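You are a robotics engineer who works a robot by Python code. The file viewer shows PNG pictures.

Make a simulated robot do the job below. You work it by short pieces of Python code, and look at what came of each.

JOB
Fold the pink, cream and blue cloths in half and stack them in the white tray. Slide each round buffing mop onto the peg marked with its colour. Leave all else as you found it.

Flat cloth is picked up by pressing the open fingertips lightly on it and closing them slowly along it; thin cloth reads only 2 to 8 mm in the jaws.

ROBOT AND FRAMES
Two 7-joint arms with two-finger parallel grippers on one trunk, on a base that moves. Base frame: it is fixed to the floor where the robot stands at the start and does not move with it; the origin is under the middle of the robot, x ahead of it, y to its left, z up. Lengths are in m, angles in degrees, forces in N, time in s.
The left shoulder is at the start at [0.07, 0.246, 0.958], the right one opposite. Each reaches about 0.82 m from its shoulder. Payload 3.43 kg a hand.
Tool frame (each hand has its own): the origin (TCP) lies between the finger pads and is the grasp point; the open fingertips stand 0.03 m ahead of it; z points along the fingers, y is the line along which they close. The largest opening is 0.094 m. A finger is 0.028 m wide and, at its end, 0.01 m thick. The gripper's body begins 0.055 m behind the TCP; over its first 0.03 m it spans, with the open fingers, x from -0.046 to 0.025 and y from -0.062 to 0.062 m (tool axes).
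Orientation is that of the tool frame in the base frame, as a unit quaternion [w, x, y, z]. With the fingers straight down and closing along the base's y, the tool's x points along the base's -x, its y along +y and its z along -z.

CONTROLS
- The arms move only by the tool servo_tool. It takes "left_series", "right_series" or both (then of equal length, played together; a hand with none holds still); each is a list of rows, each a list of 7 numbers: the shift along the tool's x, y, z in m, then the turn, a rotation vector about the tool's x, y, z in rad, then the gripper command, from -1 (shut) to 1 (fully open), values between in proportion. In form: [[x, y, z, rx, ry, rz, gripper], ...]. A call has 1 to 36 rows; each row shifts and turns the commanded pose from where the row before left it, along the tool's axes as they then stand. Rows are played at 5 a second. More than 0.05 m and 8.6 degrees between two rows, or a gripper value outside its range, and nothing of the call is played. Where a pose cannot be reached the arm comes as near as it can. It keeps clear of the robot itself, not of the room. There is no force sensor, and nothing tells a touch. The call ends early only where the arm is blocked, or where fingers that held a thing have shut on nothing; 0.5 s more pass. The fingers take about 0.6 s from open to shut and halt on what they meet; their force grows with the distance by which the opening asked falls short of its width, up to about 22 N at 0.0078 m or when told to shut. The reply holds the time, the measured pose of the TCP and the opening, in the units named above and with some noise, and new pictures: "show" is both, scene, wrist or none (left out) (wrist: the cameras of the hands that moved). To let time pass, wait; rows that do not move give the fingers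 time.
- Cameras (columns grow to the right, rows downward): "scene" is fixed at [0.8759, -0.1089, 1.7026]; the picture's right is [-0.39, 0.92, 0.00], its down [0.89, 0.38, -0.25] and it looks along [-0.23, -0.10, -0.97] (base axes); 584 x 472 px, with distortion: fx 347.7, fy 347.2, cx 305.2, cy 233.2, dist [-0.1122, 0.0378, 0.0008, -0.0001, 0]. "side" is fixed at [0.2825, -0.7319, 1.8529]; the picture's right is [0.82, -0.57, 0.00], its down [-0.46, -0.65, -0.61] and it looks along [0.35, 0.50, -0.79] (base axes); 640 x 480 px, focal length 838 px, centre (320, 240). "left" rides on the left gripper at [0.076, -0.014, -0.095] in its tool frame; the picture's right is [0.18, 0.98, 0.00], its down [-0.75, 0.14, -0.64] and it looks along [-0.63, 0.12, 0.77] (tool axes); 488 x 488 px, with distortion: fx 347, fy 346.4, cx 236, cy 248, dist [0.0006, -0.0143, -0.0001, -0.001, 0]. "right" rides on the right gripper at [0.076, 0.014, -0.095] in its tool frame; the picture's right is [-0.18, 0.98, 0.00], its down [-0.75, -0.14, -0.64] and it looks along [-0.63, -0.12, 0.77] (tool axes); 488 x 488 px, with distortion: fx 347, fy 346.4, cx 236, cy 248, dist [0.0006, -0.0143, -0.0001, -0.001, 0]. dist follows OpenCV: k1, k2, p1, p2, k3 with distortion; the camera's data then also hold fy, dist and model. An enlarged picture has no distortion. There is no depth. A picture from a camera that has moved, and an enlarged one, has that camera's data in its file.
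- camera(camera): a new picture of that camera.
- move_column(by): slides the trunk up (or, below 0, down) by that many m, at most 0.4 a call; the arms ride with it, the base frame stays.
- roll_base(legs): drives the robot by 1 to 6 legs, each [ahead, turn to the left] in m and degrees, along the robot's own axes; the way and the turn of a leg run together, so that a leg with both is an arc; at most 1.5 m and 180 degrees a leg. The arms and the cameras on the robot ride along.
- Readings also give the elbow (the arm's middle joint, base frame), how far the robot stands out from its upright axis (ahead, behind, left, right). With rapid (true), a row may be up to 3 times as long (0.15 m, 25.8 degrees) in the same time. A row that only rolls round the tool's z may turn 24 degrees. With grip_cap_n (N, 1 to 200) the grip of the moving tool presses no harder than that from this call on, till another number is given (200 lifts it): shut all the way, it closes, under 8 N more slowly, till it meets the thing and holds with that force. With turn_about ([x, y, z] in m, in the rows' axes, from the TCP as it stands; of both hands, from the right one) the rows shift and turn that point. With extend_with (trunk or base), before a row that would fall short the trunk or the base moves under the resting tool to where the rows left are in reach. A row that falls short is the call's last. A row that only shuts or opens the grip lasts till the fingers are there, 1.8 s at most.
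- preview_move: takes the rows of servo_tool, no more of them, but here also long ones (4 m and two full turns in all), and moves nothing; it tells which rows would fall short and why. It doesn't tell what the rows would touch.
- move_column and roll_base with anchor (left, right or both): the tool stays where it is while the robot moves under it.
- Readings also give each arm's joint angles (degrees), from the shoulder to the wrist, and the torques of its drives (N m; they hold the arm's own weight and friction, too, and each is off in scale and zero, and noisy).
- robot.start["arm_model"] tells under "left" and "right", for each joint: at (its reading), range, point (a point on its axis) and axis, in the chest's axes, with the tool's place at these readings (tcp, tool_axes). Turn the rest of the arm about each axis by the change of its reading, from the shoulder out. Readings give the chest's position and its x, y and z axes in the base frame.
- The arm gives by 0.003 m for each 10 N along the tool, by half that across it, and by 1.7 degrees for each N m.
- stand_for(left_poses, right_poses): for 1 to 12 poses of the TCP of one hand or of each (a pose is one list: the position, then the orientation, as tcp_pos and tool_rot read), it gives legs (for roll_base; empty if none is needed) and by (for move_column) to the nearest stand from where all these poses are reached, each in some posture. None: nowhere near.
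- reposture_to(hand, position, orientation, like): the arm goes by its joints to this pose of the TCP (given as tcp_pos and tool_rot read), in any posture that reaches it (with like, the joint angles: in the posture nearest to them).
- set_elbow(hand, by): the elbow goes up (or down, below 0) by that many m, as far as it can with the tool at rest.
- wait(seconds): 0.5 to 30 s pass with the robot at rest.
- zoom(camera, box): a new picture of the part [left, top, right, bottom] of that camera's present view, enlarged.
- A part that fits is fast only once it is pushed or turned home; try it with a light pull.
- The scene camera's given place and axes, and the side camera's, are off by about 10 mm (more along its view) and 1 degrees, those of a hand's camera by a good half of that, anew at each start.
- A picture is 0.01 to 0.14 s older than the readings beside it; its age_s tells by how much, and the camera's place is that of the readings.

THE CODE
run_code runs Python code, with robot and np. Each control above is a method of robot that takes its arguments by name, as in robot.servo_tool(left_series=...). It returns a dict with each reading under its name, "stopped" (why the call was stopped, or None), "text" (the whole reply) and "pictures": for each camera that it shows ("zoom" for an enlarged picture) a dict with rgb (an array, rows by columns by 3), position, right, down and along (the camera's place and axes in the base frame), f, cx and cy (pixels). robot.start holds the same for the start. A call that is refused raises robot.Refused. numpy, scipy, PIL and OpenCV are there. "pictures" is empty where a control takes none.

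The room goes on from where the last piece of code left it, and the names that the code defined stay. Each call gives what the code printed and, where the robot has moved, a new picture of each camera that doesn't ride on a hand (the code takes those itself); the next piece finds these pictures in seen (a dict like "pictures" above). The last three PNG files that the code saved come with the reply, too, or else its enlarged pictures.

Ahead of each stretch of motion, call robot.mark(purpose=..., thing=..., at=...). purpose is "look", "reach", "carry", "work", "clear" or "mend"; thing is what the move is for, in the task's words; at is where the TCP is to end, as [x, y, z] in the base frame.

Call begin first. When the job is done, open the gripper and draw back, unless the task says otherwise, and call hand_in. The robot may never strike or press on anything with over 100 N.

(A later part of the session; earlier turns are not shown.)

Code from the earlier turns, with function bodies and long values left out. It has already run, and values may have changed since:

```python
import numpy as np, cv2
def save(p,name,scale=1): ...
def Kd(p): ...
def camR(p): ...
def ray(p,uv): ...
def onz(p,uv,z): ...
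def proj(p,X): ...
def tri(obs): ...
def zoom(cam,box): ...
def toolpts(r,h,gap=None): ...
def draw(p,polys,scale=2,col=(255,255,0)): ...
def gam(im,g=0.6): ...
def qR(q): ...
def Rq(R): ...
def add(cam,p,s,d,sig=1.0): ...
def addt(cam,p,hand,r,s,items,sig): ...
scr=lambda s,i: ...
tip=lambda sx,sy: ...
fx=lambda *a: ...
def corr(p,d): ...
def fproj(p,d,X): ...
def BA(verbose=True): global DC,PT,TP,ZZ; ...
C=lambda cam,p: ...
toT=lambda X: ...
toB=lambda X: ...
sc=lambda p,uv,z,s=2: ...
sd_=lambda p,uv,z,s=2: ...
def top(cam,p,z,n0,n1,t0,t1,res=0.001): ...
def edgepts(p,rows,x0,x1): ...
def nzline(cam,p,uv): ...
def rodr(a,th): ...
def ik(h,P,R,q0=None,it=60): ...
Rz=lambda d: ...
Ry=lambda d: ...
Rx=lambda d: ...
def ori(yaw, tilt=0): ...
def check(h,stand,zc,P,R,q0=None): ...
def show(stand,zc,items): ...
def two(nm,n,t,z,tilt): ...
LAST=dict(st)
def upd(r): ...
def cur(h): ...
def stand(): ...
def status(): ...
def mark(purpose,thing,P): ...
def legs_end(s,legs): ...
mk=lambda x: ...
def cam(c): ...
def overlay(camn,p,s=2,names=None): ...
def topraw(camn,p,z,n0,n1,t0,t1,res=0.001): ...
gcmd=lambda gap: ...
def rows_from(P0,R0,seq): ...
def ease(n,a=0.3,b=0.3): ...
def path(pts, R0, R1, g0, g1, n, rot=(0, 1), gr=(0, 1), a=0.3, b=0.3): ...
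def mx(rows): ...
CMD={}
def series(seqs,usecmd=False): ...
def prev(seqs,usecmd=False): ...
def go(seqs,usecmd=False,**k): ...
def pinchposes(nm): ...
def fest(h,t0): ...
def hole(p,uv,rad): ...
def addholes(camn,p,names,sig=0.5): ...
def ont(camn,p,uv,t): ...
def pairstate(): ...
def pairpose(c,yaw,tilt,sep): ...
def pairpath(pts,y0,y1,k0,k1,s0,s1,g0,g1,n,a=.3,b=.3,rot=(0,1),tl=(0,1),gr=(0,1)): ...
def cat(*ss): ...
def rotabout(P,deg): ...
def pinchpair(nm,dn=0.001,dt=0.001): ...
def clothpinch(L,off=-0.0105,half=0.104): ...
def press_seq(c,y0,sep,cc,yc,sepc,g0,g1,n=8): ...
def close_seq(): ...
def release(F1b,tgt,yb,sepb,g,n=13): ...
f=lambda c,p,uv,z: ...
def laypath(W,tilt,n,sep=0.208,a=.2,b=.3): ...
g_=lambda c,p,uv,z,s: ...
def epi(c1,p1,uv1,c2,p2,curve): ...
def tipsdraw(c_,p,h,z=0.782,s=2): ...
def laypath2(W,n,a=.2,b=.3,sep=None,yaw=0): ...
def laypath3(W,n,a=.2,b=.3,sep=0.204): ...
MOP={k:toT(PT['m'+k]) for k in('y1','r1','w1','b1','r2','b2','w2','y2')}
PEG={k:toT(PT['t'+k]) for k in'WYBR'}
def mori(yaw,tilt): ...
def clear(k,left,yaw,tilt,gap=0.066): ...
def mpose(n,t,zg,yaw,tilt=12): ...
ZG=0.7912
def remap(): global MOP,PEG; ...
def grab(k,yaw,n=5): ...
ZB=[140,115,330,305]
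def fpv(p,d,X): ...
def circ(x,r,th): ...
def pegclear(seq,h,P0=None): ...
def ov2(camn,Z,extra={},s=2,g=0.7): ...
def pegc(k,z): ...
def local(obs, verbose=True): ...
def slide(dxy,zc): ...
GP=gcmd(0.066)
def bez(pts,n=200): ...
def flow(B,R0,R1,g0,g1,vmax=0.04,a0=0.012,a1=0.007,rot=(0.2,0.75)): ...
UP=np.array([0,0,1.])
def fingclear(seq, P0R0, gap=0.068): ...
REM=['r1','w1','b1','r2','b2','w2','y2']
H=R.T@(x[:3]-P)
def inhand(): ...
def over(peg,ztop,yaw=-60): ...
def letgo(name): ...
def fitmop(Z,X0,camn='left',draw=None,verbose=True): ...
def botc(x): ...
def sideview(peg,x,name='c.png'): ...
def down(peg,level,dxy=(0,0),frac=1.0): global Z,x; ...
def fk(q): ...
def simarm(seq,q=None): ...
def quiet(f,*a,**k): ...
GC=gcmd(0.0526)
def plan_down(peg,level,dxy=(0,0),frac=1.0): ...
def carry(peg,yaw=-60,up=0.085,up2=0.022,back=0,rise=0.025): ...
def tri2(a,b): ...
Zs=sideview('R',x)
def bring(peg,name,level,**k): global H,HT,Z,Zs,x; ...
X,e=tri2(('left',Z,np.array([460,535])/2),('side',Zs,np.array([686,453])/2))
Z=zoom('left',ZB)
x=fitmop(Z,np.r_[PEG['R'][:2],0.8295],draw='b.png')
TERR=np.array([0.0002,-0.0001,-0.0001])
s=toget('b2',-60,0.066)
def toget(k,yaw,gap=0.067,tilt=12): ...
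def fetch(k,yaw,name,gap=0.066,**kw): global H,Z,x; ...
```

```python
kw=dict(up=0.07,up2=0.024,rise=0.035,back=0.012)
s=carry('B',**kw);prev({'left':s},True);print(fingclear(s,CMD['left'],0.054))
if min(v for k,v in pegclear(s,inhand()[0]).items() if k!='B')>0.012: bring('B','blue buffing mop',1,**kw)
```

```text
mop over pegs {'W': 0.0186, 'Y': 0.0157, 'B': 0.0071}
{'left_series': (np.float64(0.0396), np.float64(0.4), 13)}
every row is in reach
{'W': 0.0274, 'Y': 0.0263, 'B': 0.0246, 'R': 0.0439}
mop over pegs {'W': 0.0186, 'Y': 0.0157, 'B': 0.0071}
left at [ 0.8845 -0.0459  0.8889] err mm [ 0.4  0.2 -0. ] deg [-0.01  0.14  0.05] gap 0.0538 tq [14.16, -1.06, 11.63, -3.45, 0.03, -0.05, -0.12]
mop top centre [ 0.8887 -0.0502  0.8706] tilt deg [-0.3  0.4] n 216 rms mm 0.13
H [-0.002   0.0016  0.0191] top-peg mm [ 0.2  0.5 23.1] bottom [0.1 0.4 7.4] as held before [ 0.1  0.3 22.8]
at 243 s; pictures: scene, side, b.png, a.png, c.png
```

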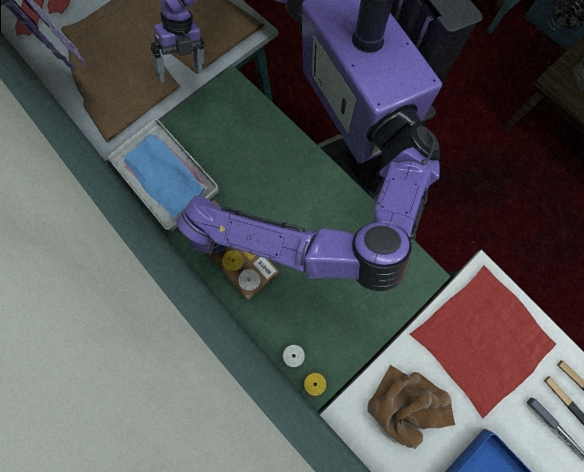

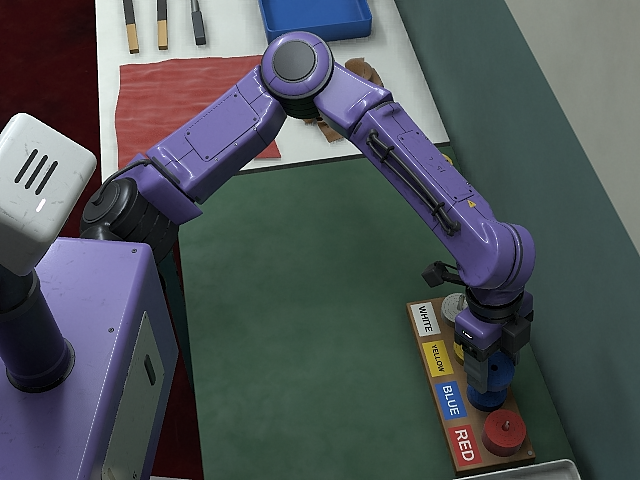

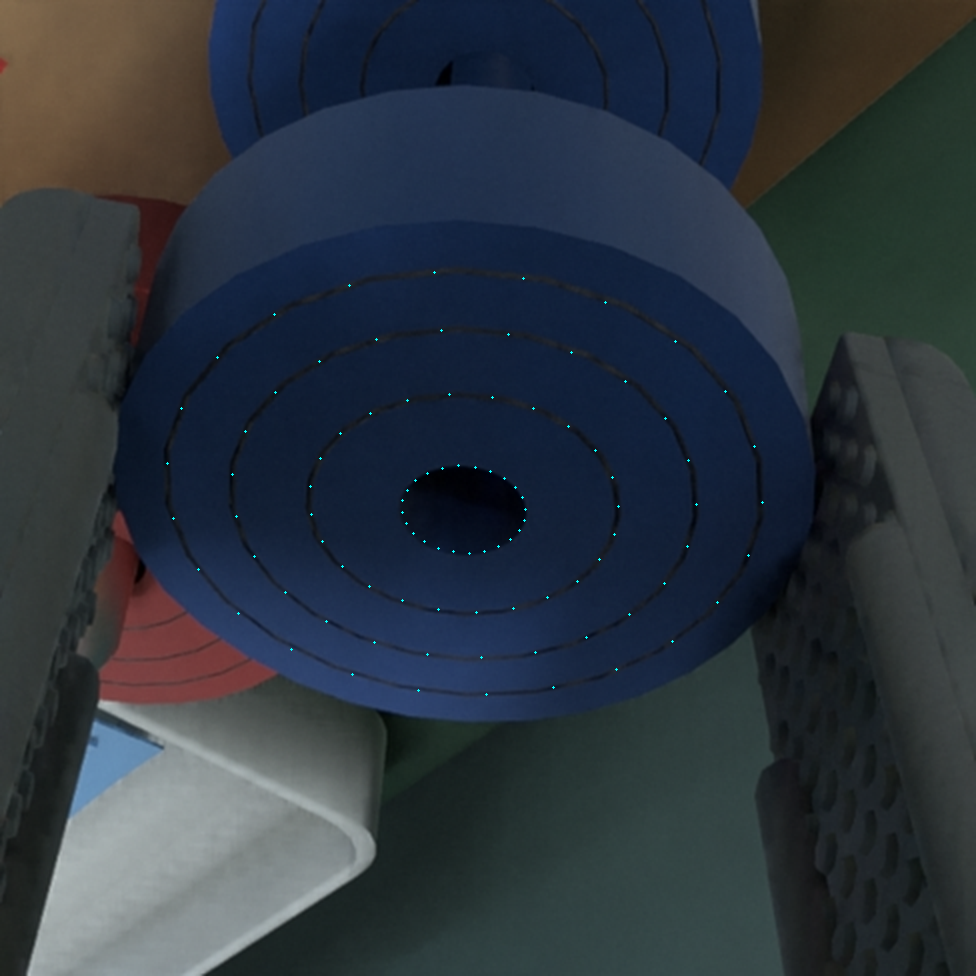

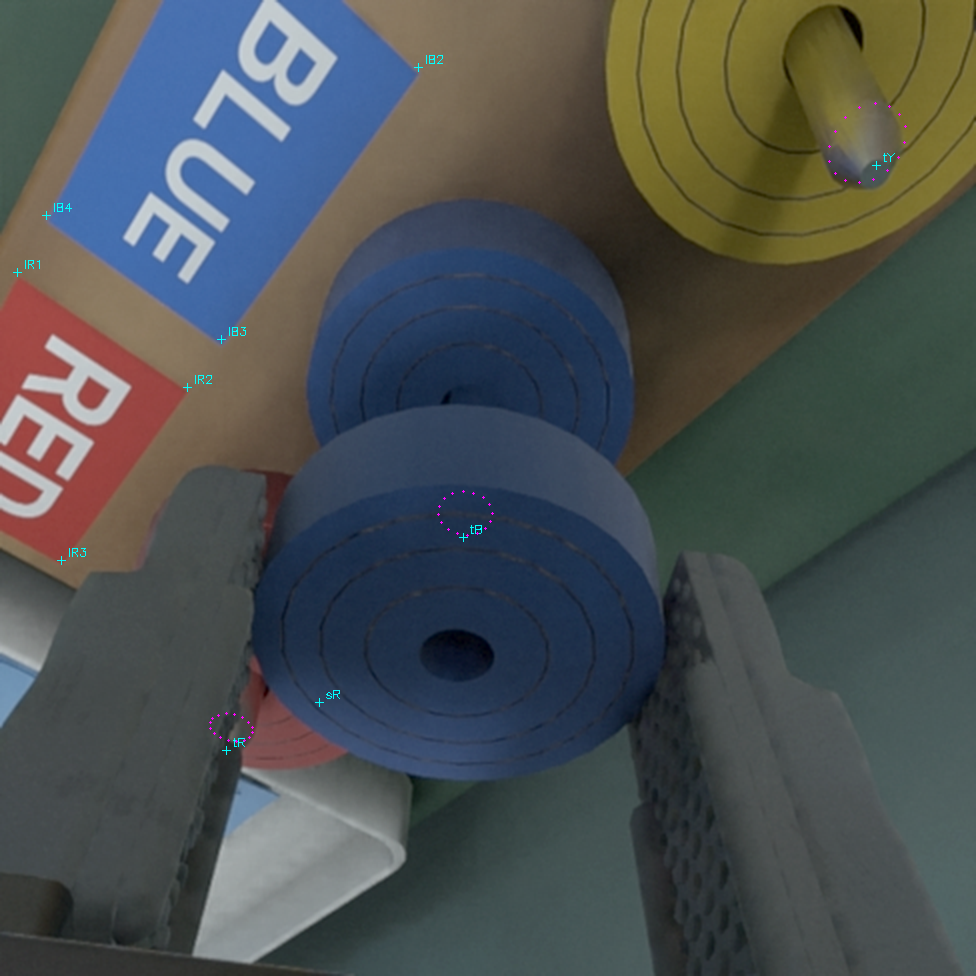

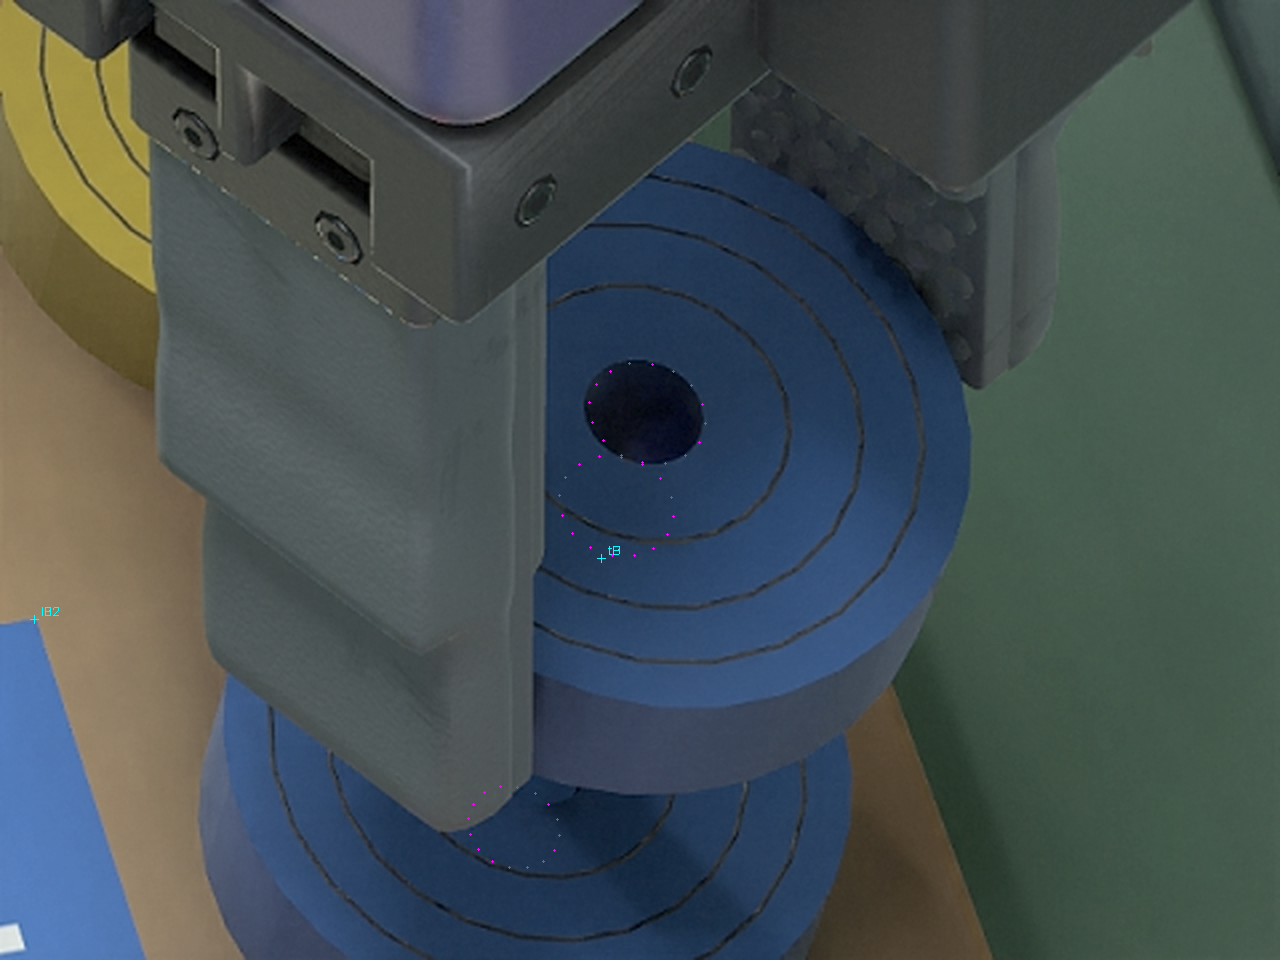

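```python
down('B',1.06)
```

```text
turn [ 0. -0. -0.] shift mm [-0.1 -0.4] stop above seat mm 0.4
left at [ 0.8841 -0.0467  0.8489] err mm [ 0.1 -0.2 -0. ] deg [-0.01  0.14  0.05] gap 0.0538 tq [14.28, -0.99, 11.11, -3.28, 0.02, -0.04, -0.16]
mop top centre [ 0.8883 -0.0511  0.8306] tilt deg [-0.3  0.4] n 206 rms mm 0.14
hole-peg mm [ -0.3  -0.4 -16.9]
at 245 s; pictures: scene, side, b.png, c.png
```

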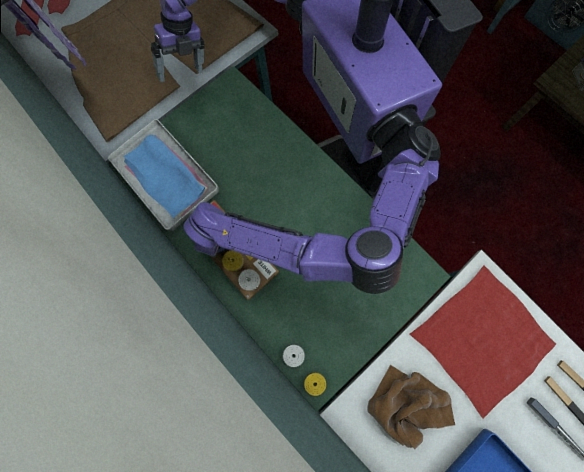

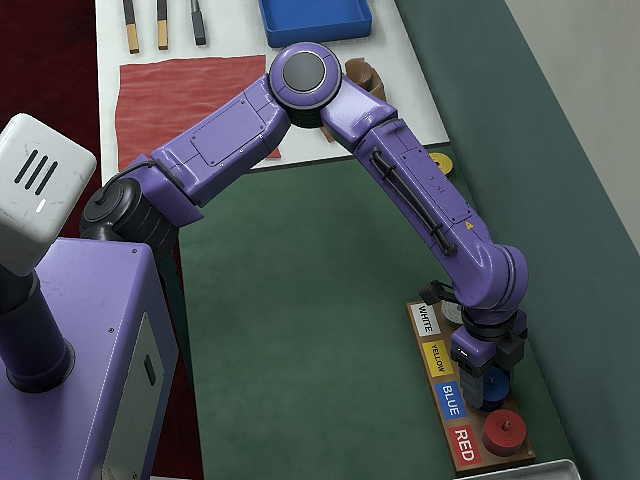

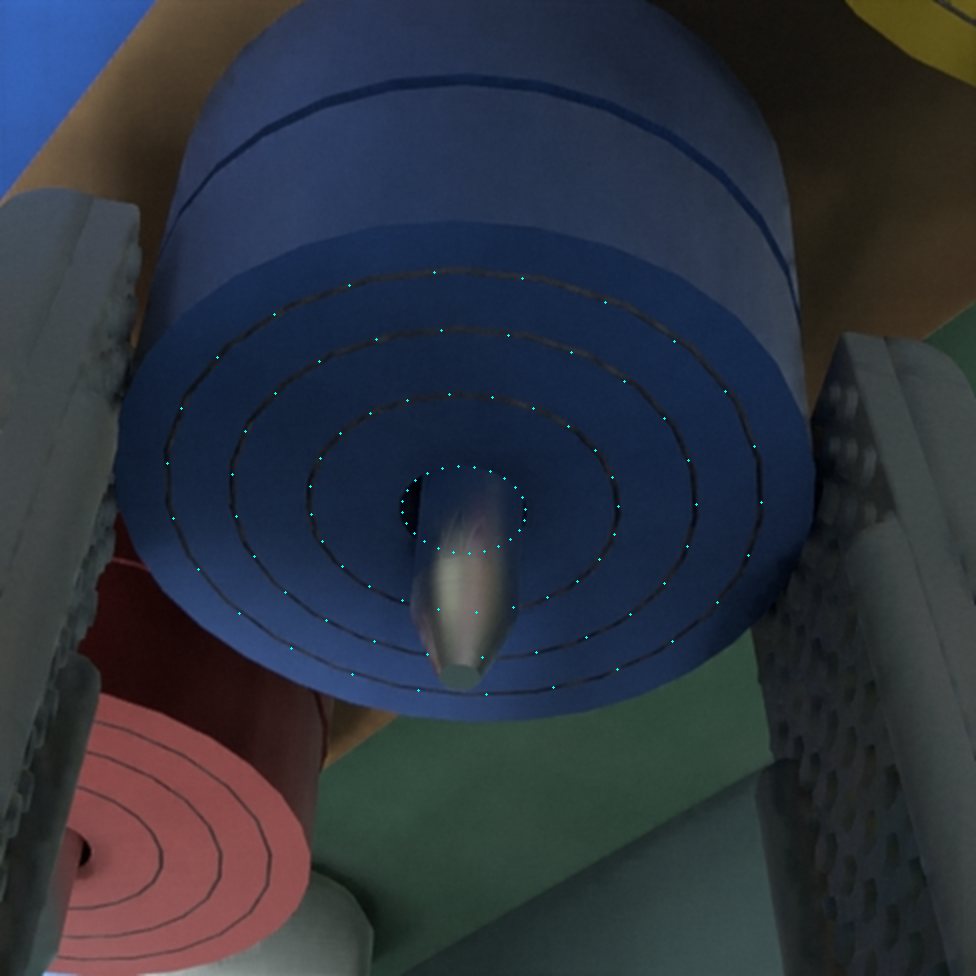

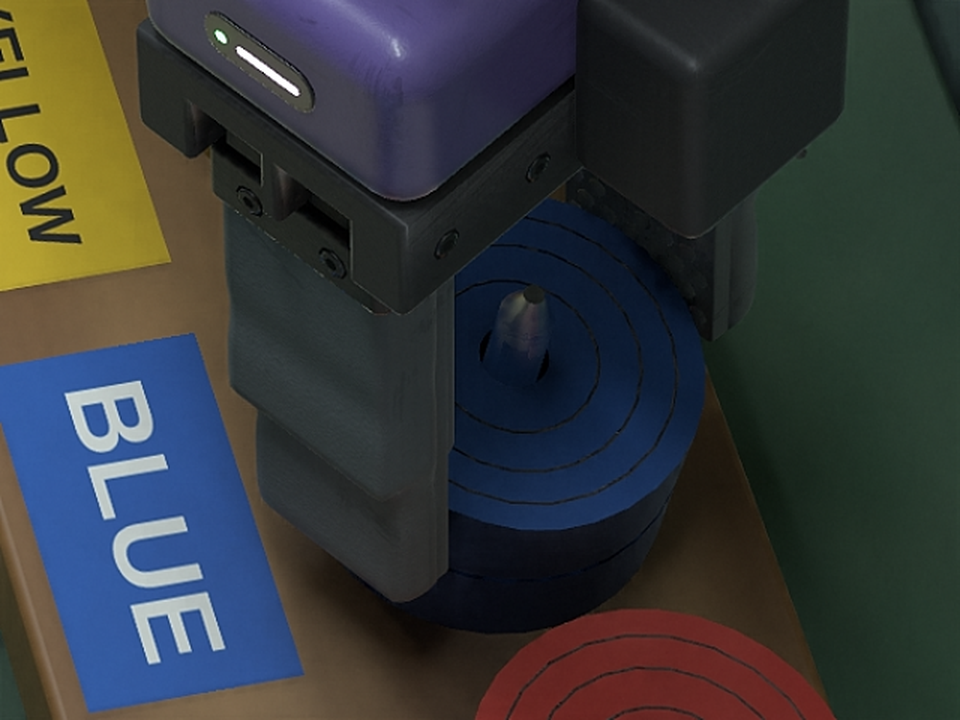

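```python
letgo('blue buffing mop');REM.remove('b2')
for yw in(-15,-25,-32,-40): print(yw,clear('w2',REM,yw,12,0.066).round(4))
def wallclear(seq,gap=0.066):
    body=np.array([(x_,s*y_,0.0295-z_) for s in(-1,1) for x_,y_,z_ in[(-.014,gap/2+.011,0),(.014,gap/2+.011,0),(-.014,gap/2+.017,.02),(.014,gap/2+.017,.02),(-.018,gap/2+.02,.06),(-.026,.053,.085),(.025,.053,.085),(-.046,.022,.085),(-.046,.022,.13),(-.06,0,.2),(-.043,.043,.2),(0,.06,.2)]])
    return np.array([0.981-(P+body@R.T)[:,0].max() for P,R,g in seq]).round(3)
s=toget('w2',-25,0.066);print(wallclear(s));prev({'left':s},True);print(simarm(s)[1][-1])
Zs=zoom('side',[400,140,500,215]);save(Zs,'c.png',1.5)
```

```text
left at [ 0.8843 -0.0469  0.8485] err mm [ 0.3 -0.4 -0.4] deg [-0.01  0.14  0.05] gap 0.0658 tq [14.64, -0.62, 11.55, -3.27, 0.13, -0.12, -0.09]
-15 [0.0137 0.1365 0.0987 0.0173]
-25 [0.0131 0.1366 0.0991 0.0153]
-32 [0.0145 0.1377 0.1002 0.0145]
-40 [0.0175 0.1398 0.1022 0.0093]
peg clearance {'W': 0.0305, 'Y': 0.0272, 'B': 0.0259, 'R': 0.041}
[0.044 0.044 0.042 0.037 0.034 0.032 0.03  0.028 0.027 0.023 0.019 0.016 0.014 0.014 0.014 0.014 0.014]
{'left_series': (np.float64(0.0386), np.float64(5.6), 17)}
every row is in reach
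[0.5712 0.4139 1.0436]
at 246 s; pictures: scene, side, c.png
```

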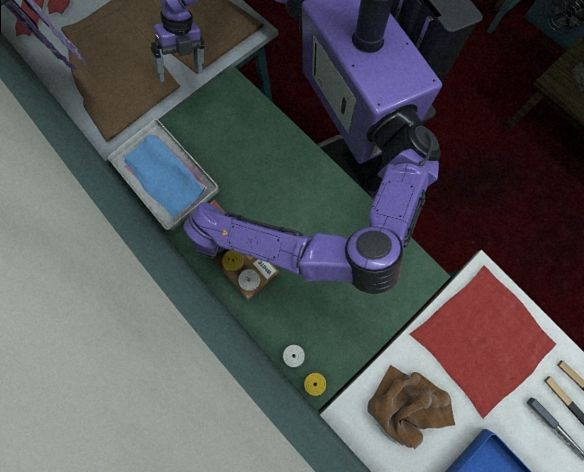

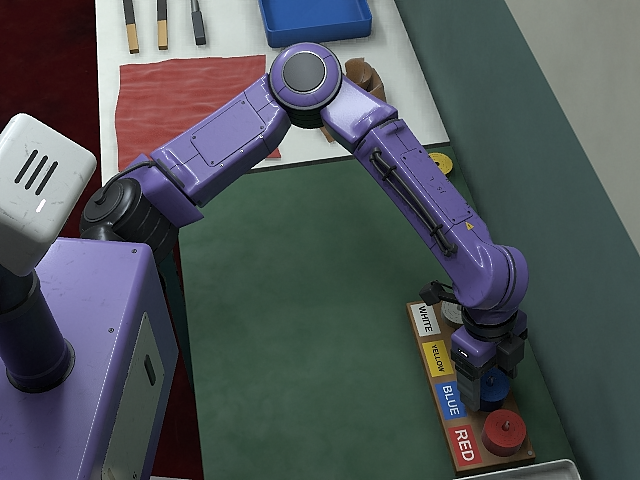

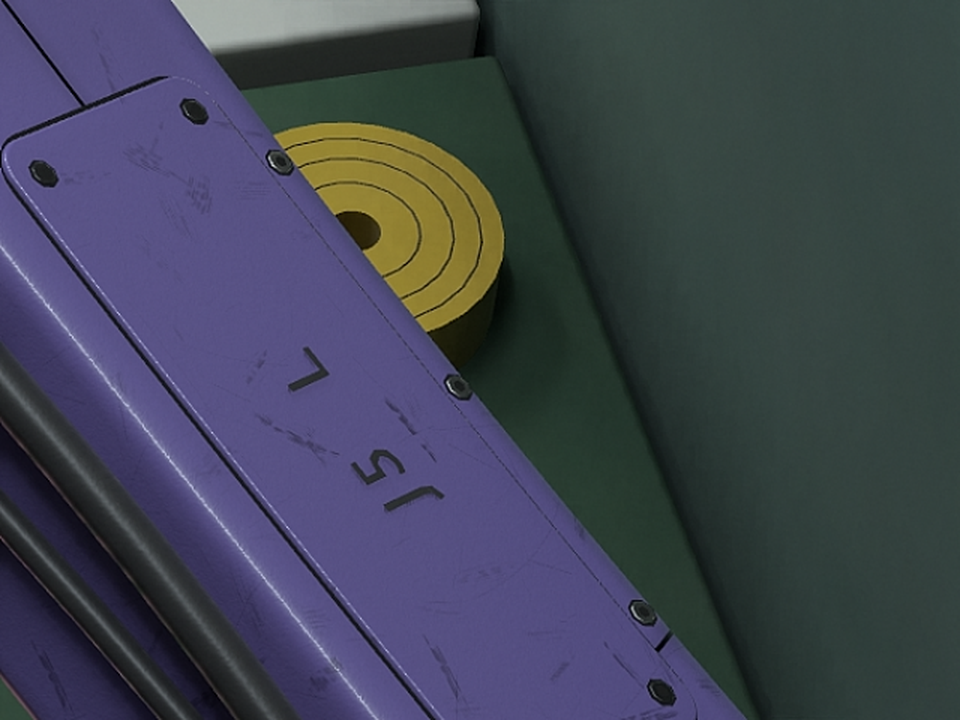

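```python
fetch('w2',-25,'white buffing mop')
```

```text
peg clearance {'W': 0.0305, 'Y': 0.0271, 'B': 0.0259, 'R': 0.041}
left at [0.9263 0.3049 0.814 ] err mm [-0.2  0.5 -0.3] deg [ 0.08  0.1  -0.02] gap 0.0535 tq [9.25, -7.15, 12.4, -1.38, 0.04, -0.1, -0.13]
elbow [0.5707 0.4143 1.044 ]
mop top centre [0.9318 0.3033 0.7956] tilt deg [-0.1  0.2] n 216 rms mm 0.06
H [-0.0018  0.0009  0.0192] moved [0.0002 0.0001 0.0002]
at 250 s; pictures: scene, side, b.png
```

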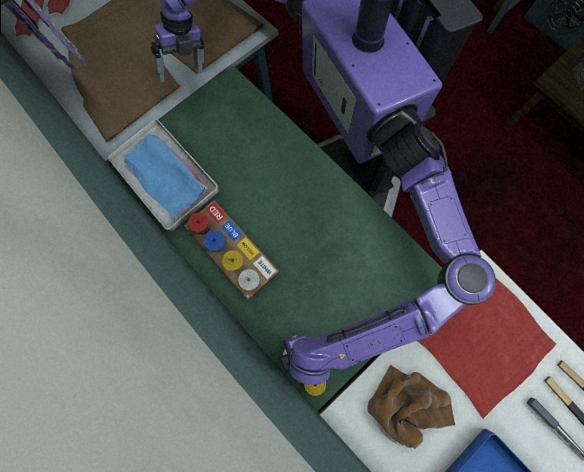

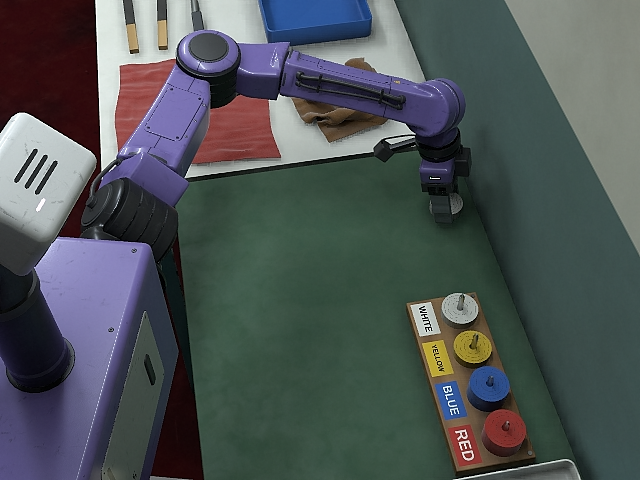

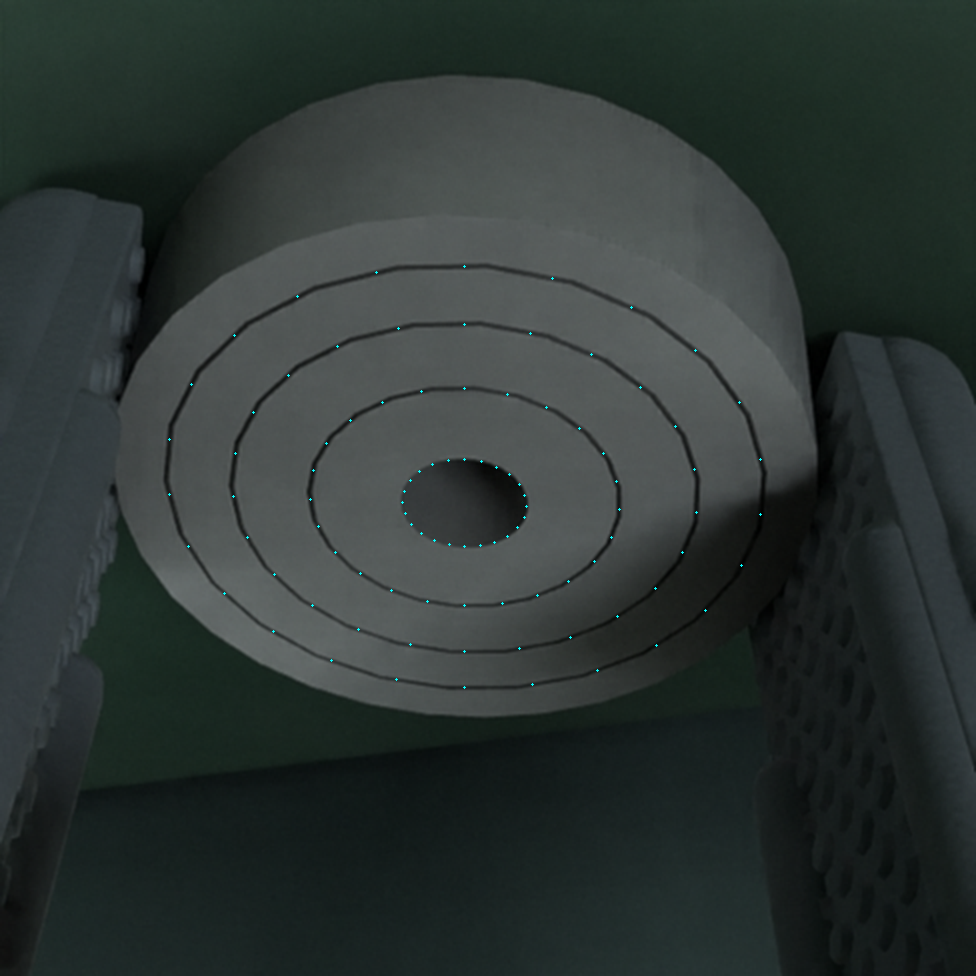

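```python
kw=dict(yaw=-45,up=0.07,up2=0.03,rise=0.025,back=0.012)
s=carry('W',**kw);prev({'left':s},True);print(fingclear(s,CMD['left'],0.054),wallclear(s,0.054));print(np.array([a[0] for a in s]).round(3))
if wallclear(s,0.054).min()>0.01: bring('W','white buffing mop',1,**kw)
```

```text
mop over pegs {'W': 0.0071}
{'left_series': (np.float64(0.0375), np.float64(5.0), 12)}
every row is in reach
{'W': 0.0251, 'Y': 0.0346, 'B': 0.0971, 'R': 0.164} [0.015 0.015 0.018 0.024 0.031 0.035 0.039 0.042 0.046 0.049 0.05  0.051]
[[0.927 0.304 0.819]
 [0.927 0.304 0.833]
 [0.923 0.301 0.855]
 [0.917 0.28  0.876]
 [0.91  0.247 0.891]
 [0.903 0.211 0.9  ]
 [0.897 0.174 0.904]
 [0.892 0.142 0.905]
 [0.888 0.118 0.902]
 [0.885 0.101 0.898]
 [0.884 0.091 0.892]
 [0.883 0.089 0.889]]
mop over pegs {'W': 0.0071}
left at [0.8832 0.0895 0.8888] err mm [-0.1  0.3  0.1] deg [-0.11  0.05  0.25] gap 0.0536 tq [11.25, -3.79, 12.03, -2.8, 0.03, -0.03, -0.13]
mop top centre [0.8881 0.0865 0.8706] tilt deg [ 0.1 -0.1] n 216 rms mm 0.13
H [-0.0017  0.0013  0.0189] top-peg mm [-0.1  0.7 23.1] bottom [-0.1  0.7  7.4] as held before [-0.3  0.4 22.9]
at 253 s; pictures: scene, side, b.png, a.png, c.png
```

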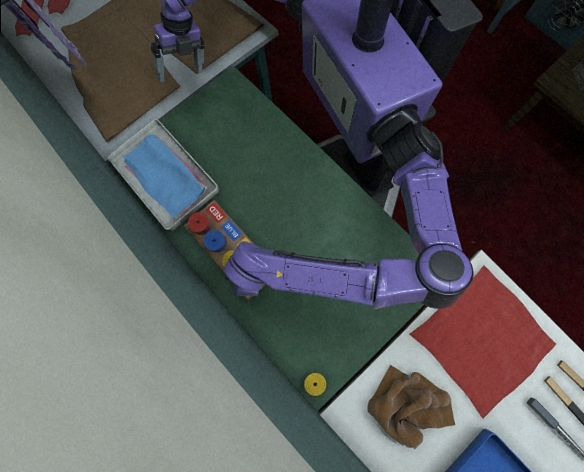

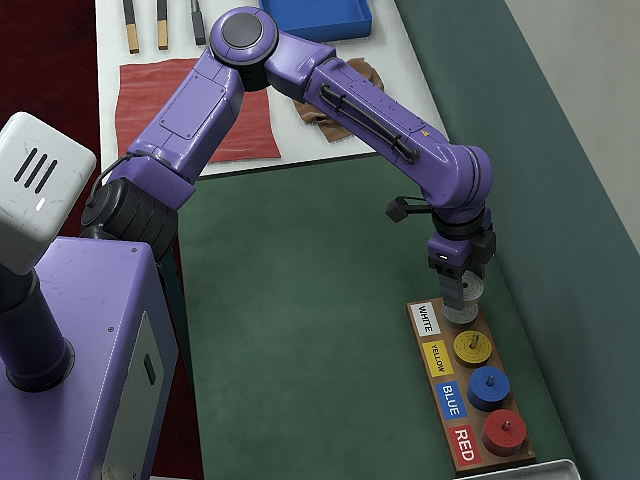

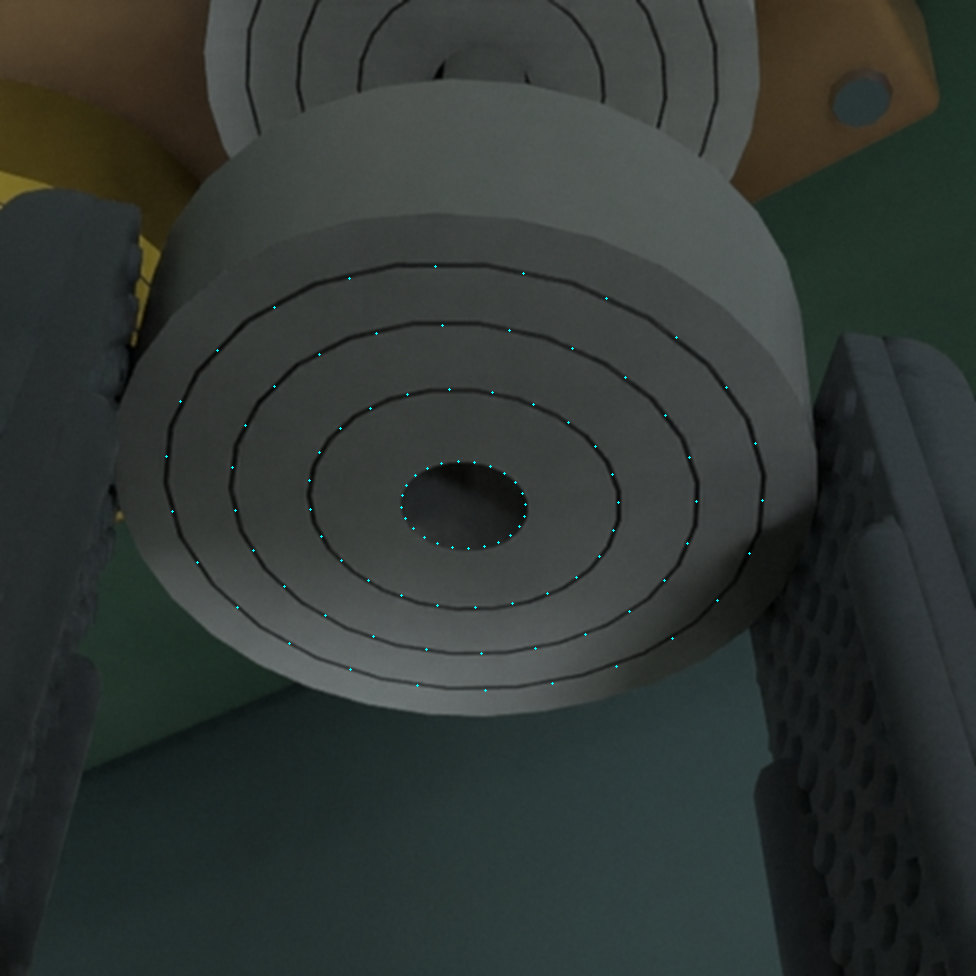

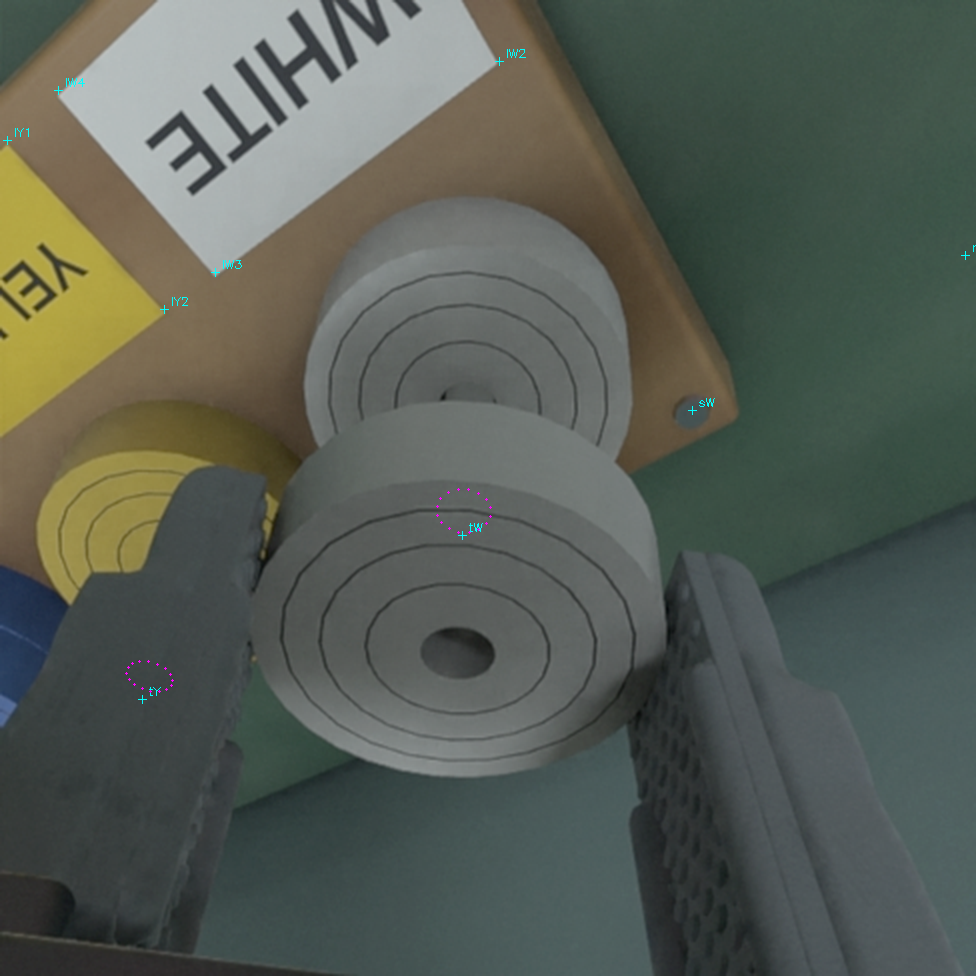

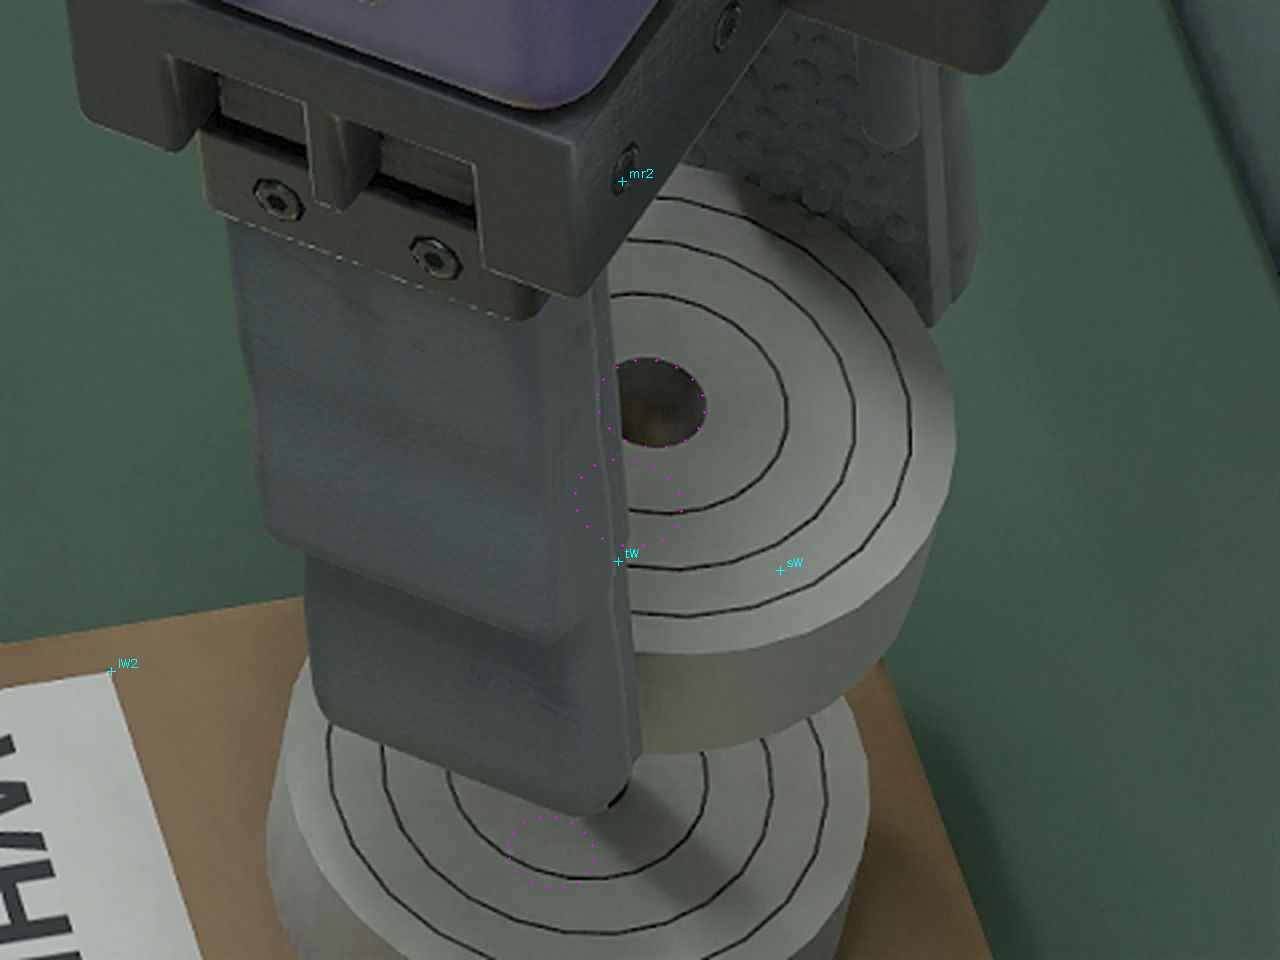

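```python
down('W',1.06,dxy=(0,-0.3))
```

```text
turn [-0.  0. -0.] shift mm [ 0.1 -1. ] stop above seat mm 0.4
left at [0.8836 0.0883 0.8491] err mm [0.2 0.  0.4] deg [-0.11  0.03  0.19] gap 0.0536 tq [11.58, -3.72, 11.73, -2.68, 0.03, -0.08, -0.12]
mop top centre [0.8885 0.0852 0.8308] tilt deg [ 0.1 -0.2] n 207 rms mm 0.13
hole-peg mm [  0.2  -0.6 -16.7]
at 254 s; pictures: scene, side, b.png, c.png
```

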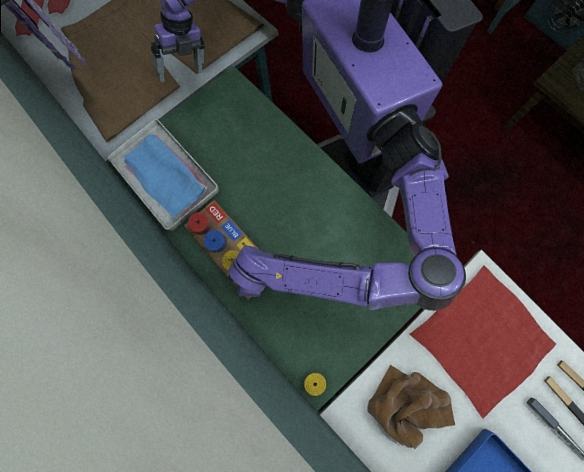

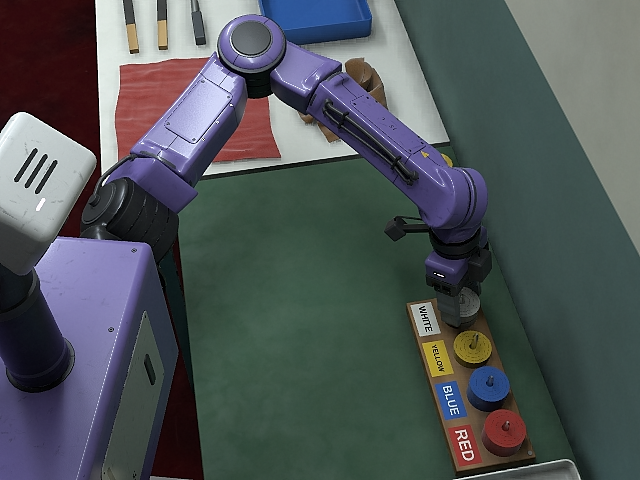

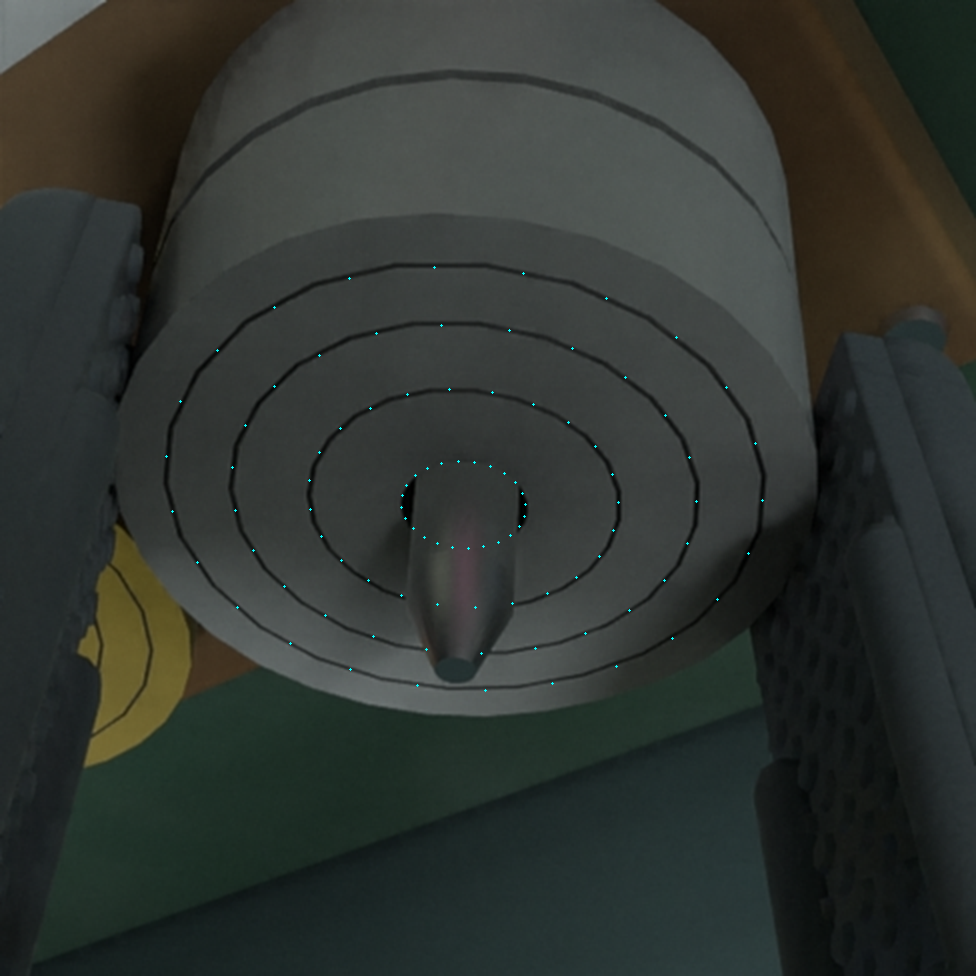

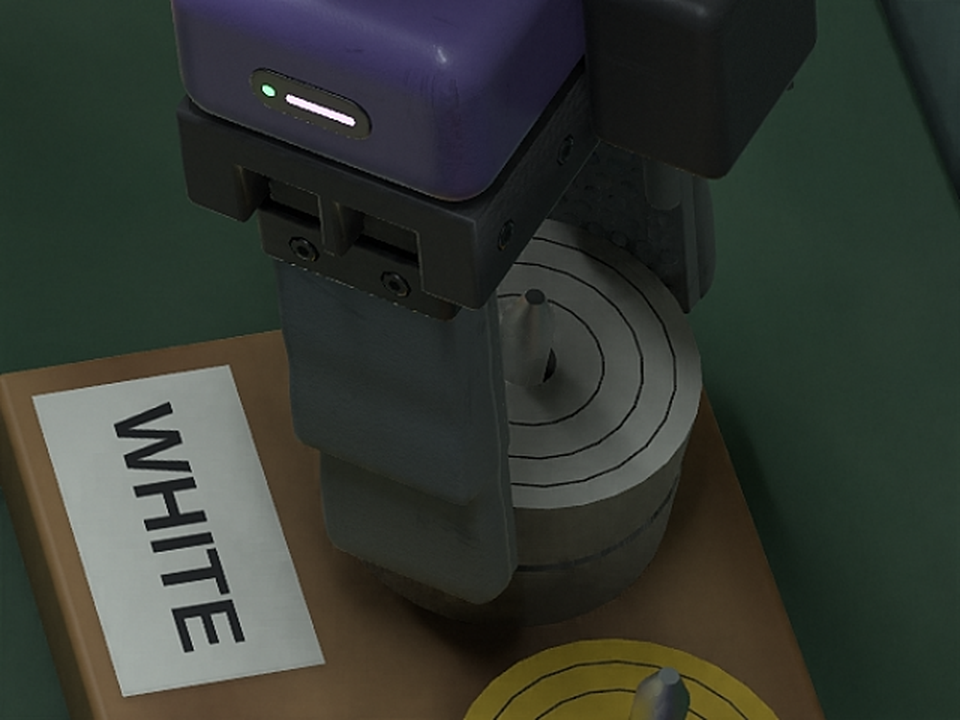

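```python
letgo('white buffing mop');REM.remove('w2')
for yw in(-5,-12,-18,-25):
    for tl in(12,):
        s=quiet(toget,'y2',yw,0.065,tl);print(yw,tl,clear('y2',REM,yw,tl,0.065).round(4),wallclear(s,0.065).min())
s=toget('y2',-12,0.065);print(wallclear(s,0.065));print(np.array([a[0] for a in s]).round(3));prev({'left':s},True);print(simarm(s)[1][-1])
```

```text
left at [0.8837 0.0883 0.8489] err mm [0.3 0.1 0.2] deg [-0.11  0.03  0.19] gap 0.0657 tq [11.7, -3.69, 12.04, -2.59, 0.08, -0.14, -0.12]
-5 12 [0.1    0.2257 0.0134 0.013 ] 0.012
-12 12 [0.1    0.2244 0.0125 0.0109] 0.01
-18 12 [0.1    0.2239 0.0123 0.0094] 0.008
-25 12 [0.1    0.224  0.0127 0.0081] 0.007
peg clearance {'W': 0.0221, 'Y': 0.0297, 'B': 0.0913, 'R': 0.1581}
[0.05  0.05  0.048 0.042 0.039 0.036 0.03  0.025 0.02  0.015 0.011 0.01  0.01  0.01  0.01  0.01 ]
[[0.883 0.088 0.855]
 [0.883 0.088 0.872]
 [0.886 0.106 0.891]
 [0.892 0.141 0.902]
 [0.898 0.178 0.907]
 [0.905 0.215 0.909]
 [0.911 0.253 0.907]
 [0.917 0.291 0.903]
 [0.923 0.327 0.895]
 [0.929 0.36  0.883]
 [0.932 0.383 0.865]
 [0.934 0.391 0.844]
 [0.934 0.391 0.828]
 [0.934 0.391 0.818]
 [0.934 0.391 0.814]
 [0.934 0.391 0.814]]
{'left_series': (np.float64(0.0382), np.float64(5.8), 16)}
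every row is in reach
[0.562  0.4187 1.0362]
at 255 s; pictures: scene, side
```

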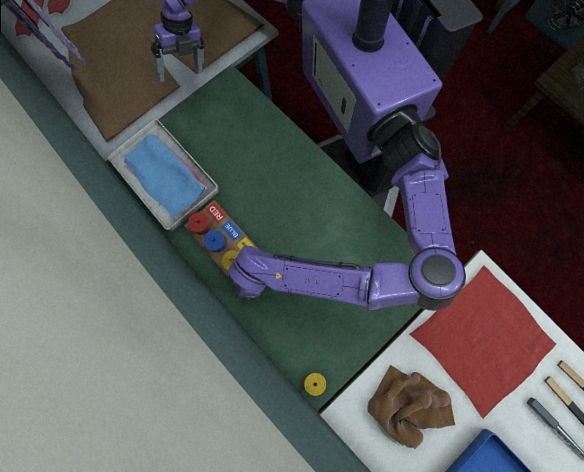

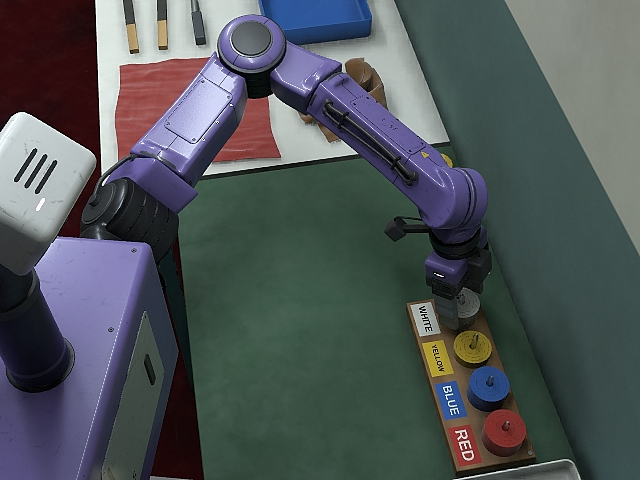

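```python
fetch('y2',-6,'yellow buffing mop',gap=0.066)
```

```text
peg clearance {'W': 0.0221, 'Y': 0.0297, 'B': 0.0913, 'R': 0.1581}
left at [0.9334 0.3896 0.8141] err mm [-0.2  0.1 -0.2] deg [-0.05 -0.02 -0.09] gap 0.0538 tq [8.97, -9.41, 12.34, -1.43, 0.02, -0.09, -0.09]
elbow [0.561  0.4187 1.036 ]
mop top centre [0.9387 0.3897 0.7956] tilt deg [-0.1  0.1] n 216 rms mm 0.05
H [-0.0012  0.0006  0.0192] moved [-0.0002 -0.0004  0.0002]
at 259 s; pictures: scene, side, b.png
```

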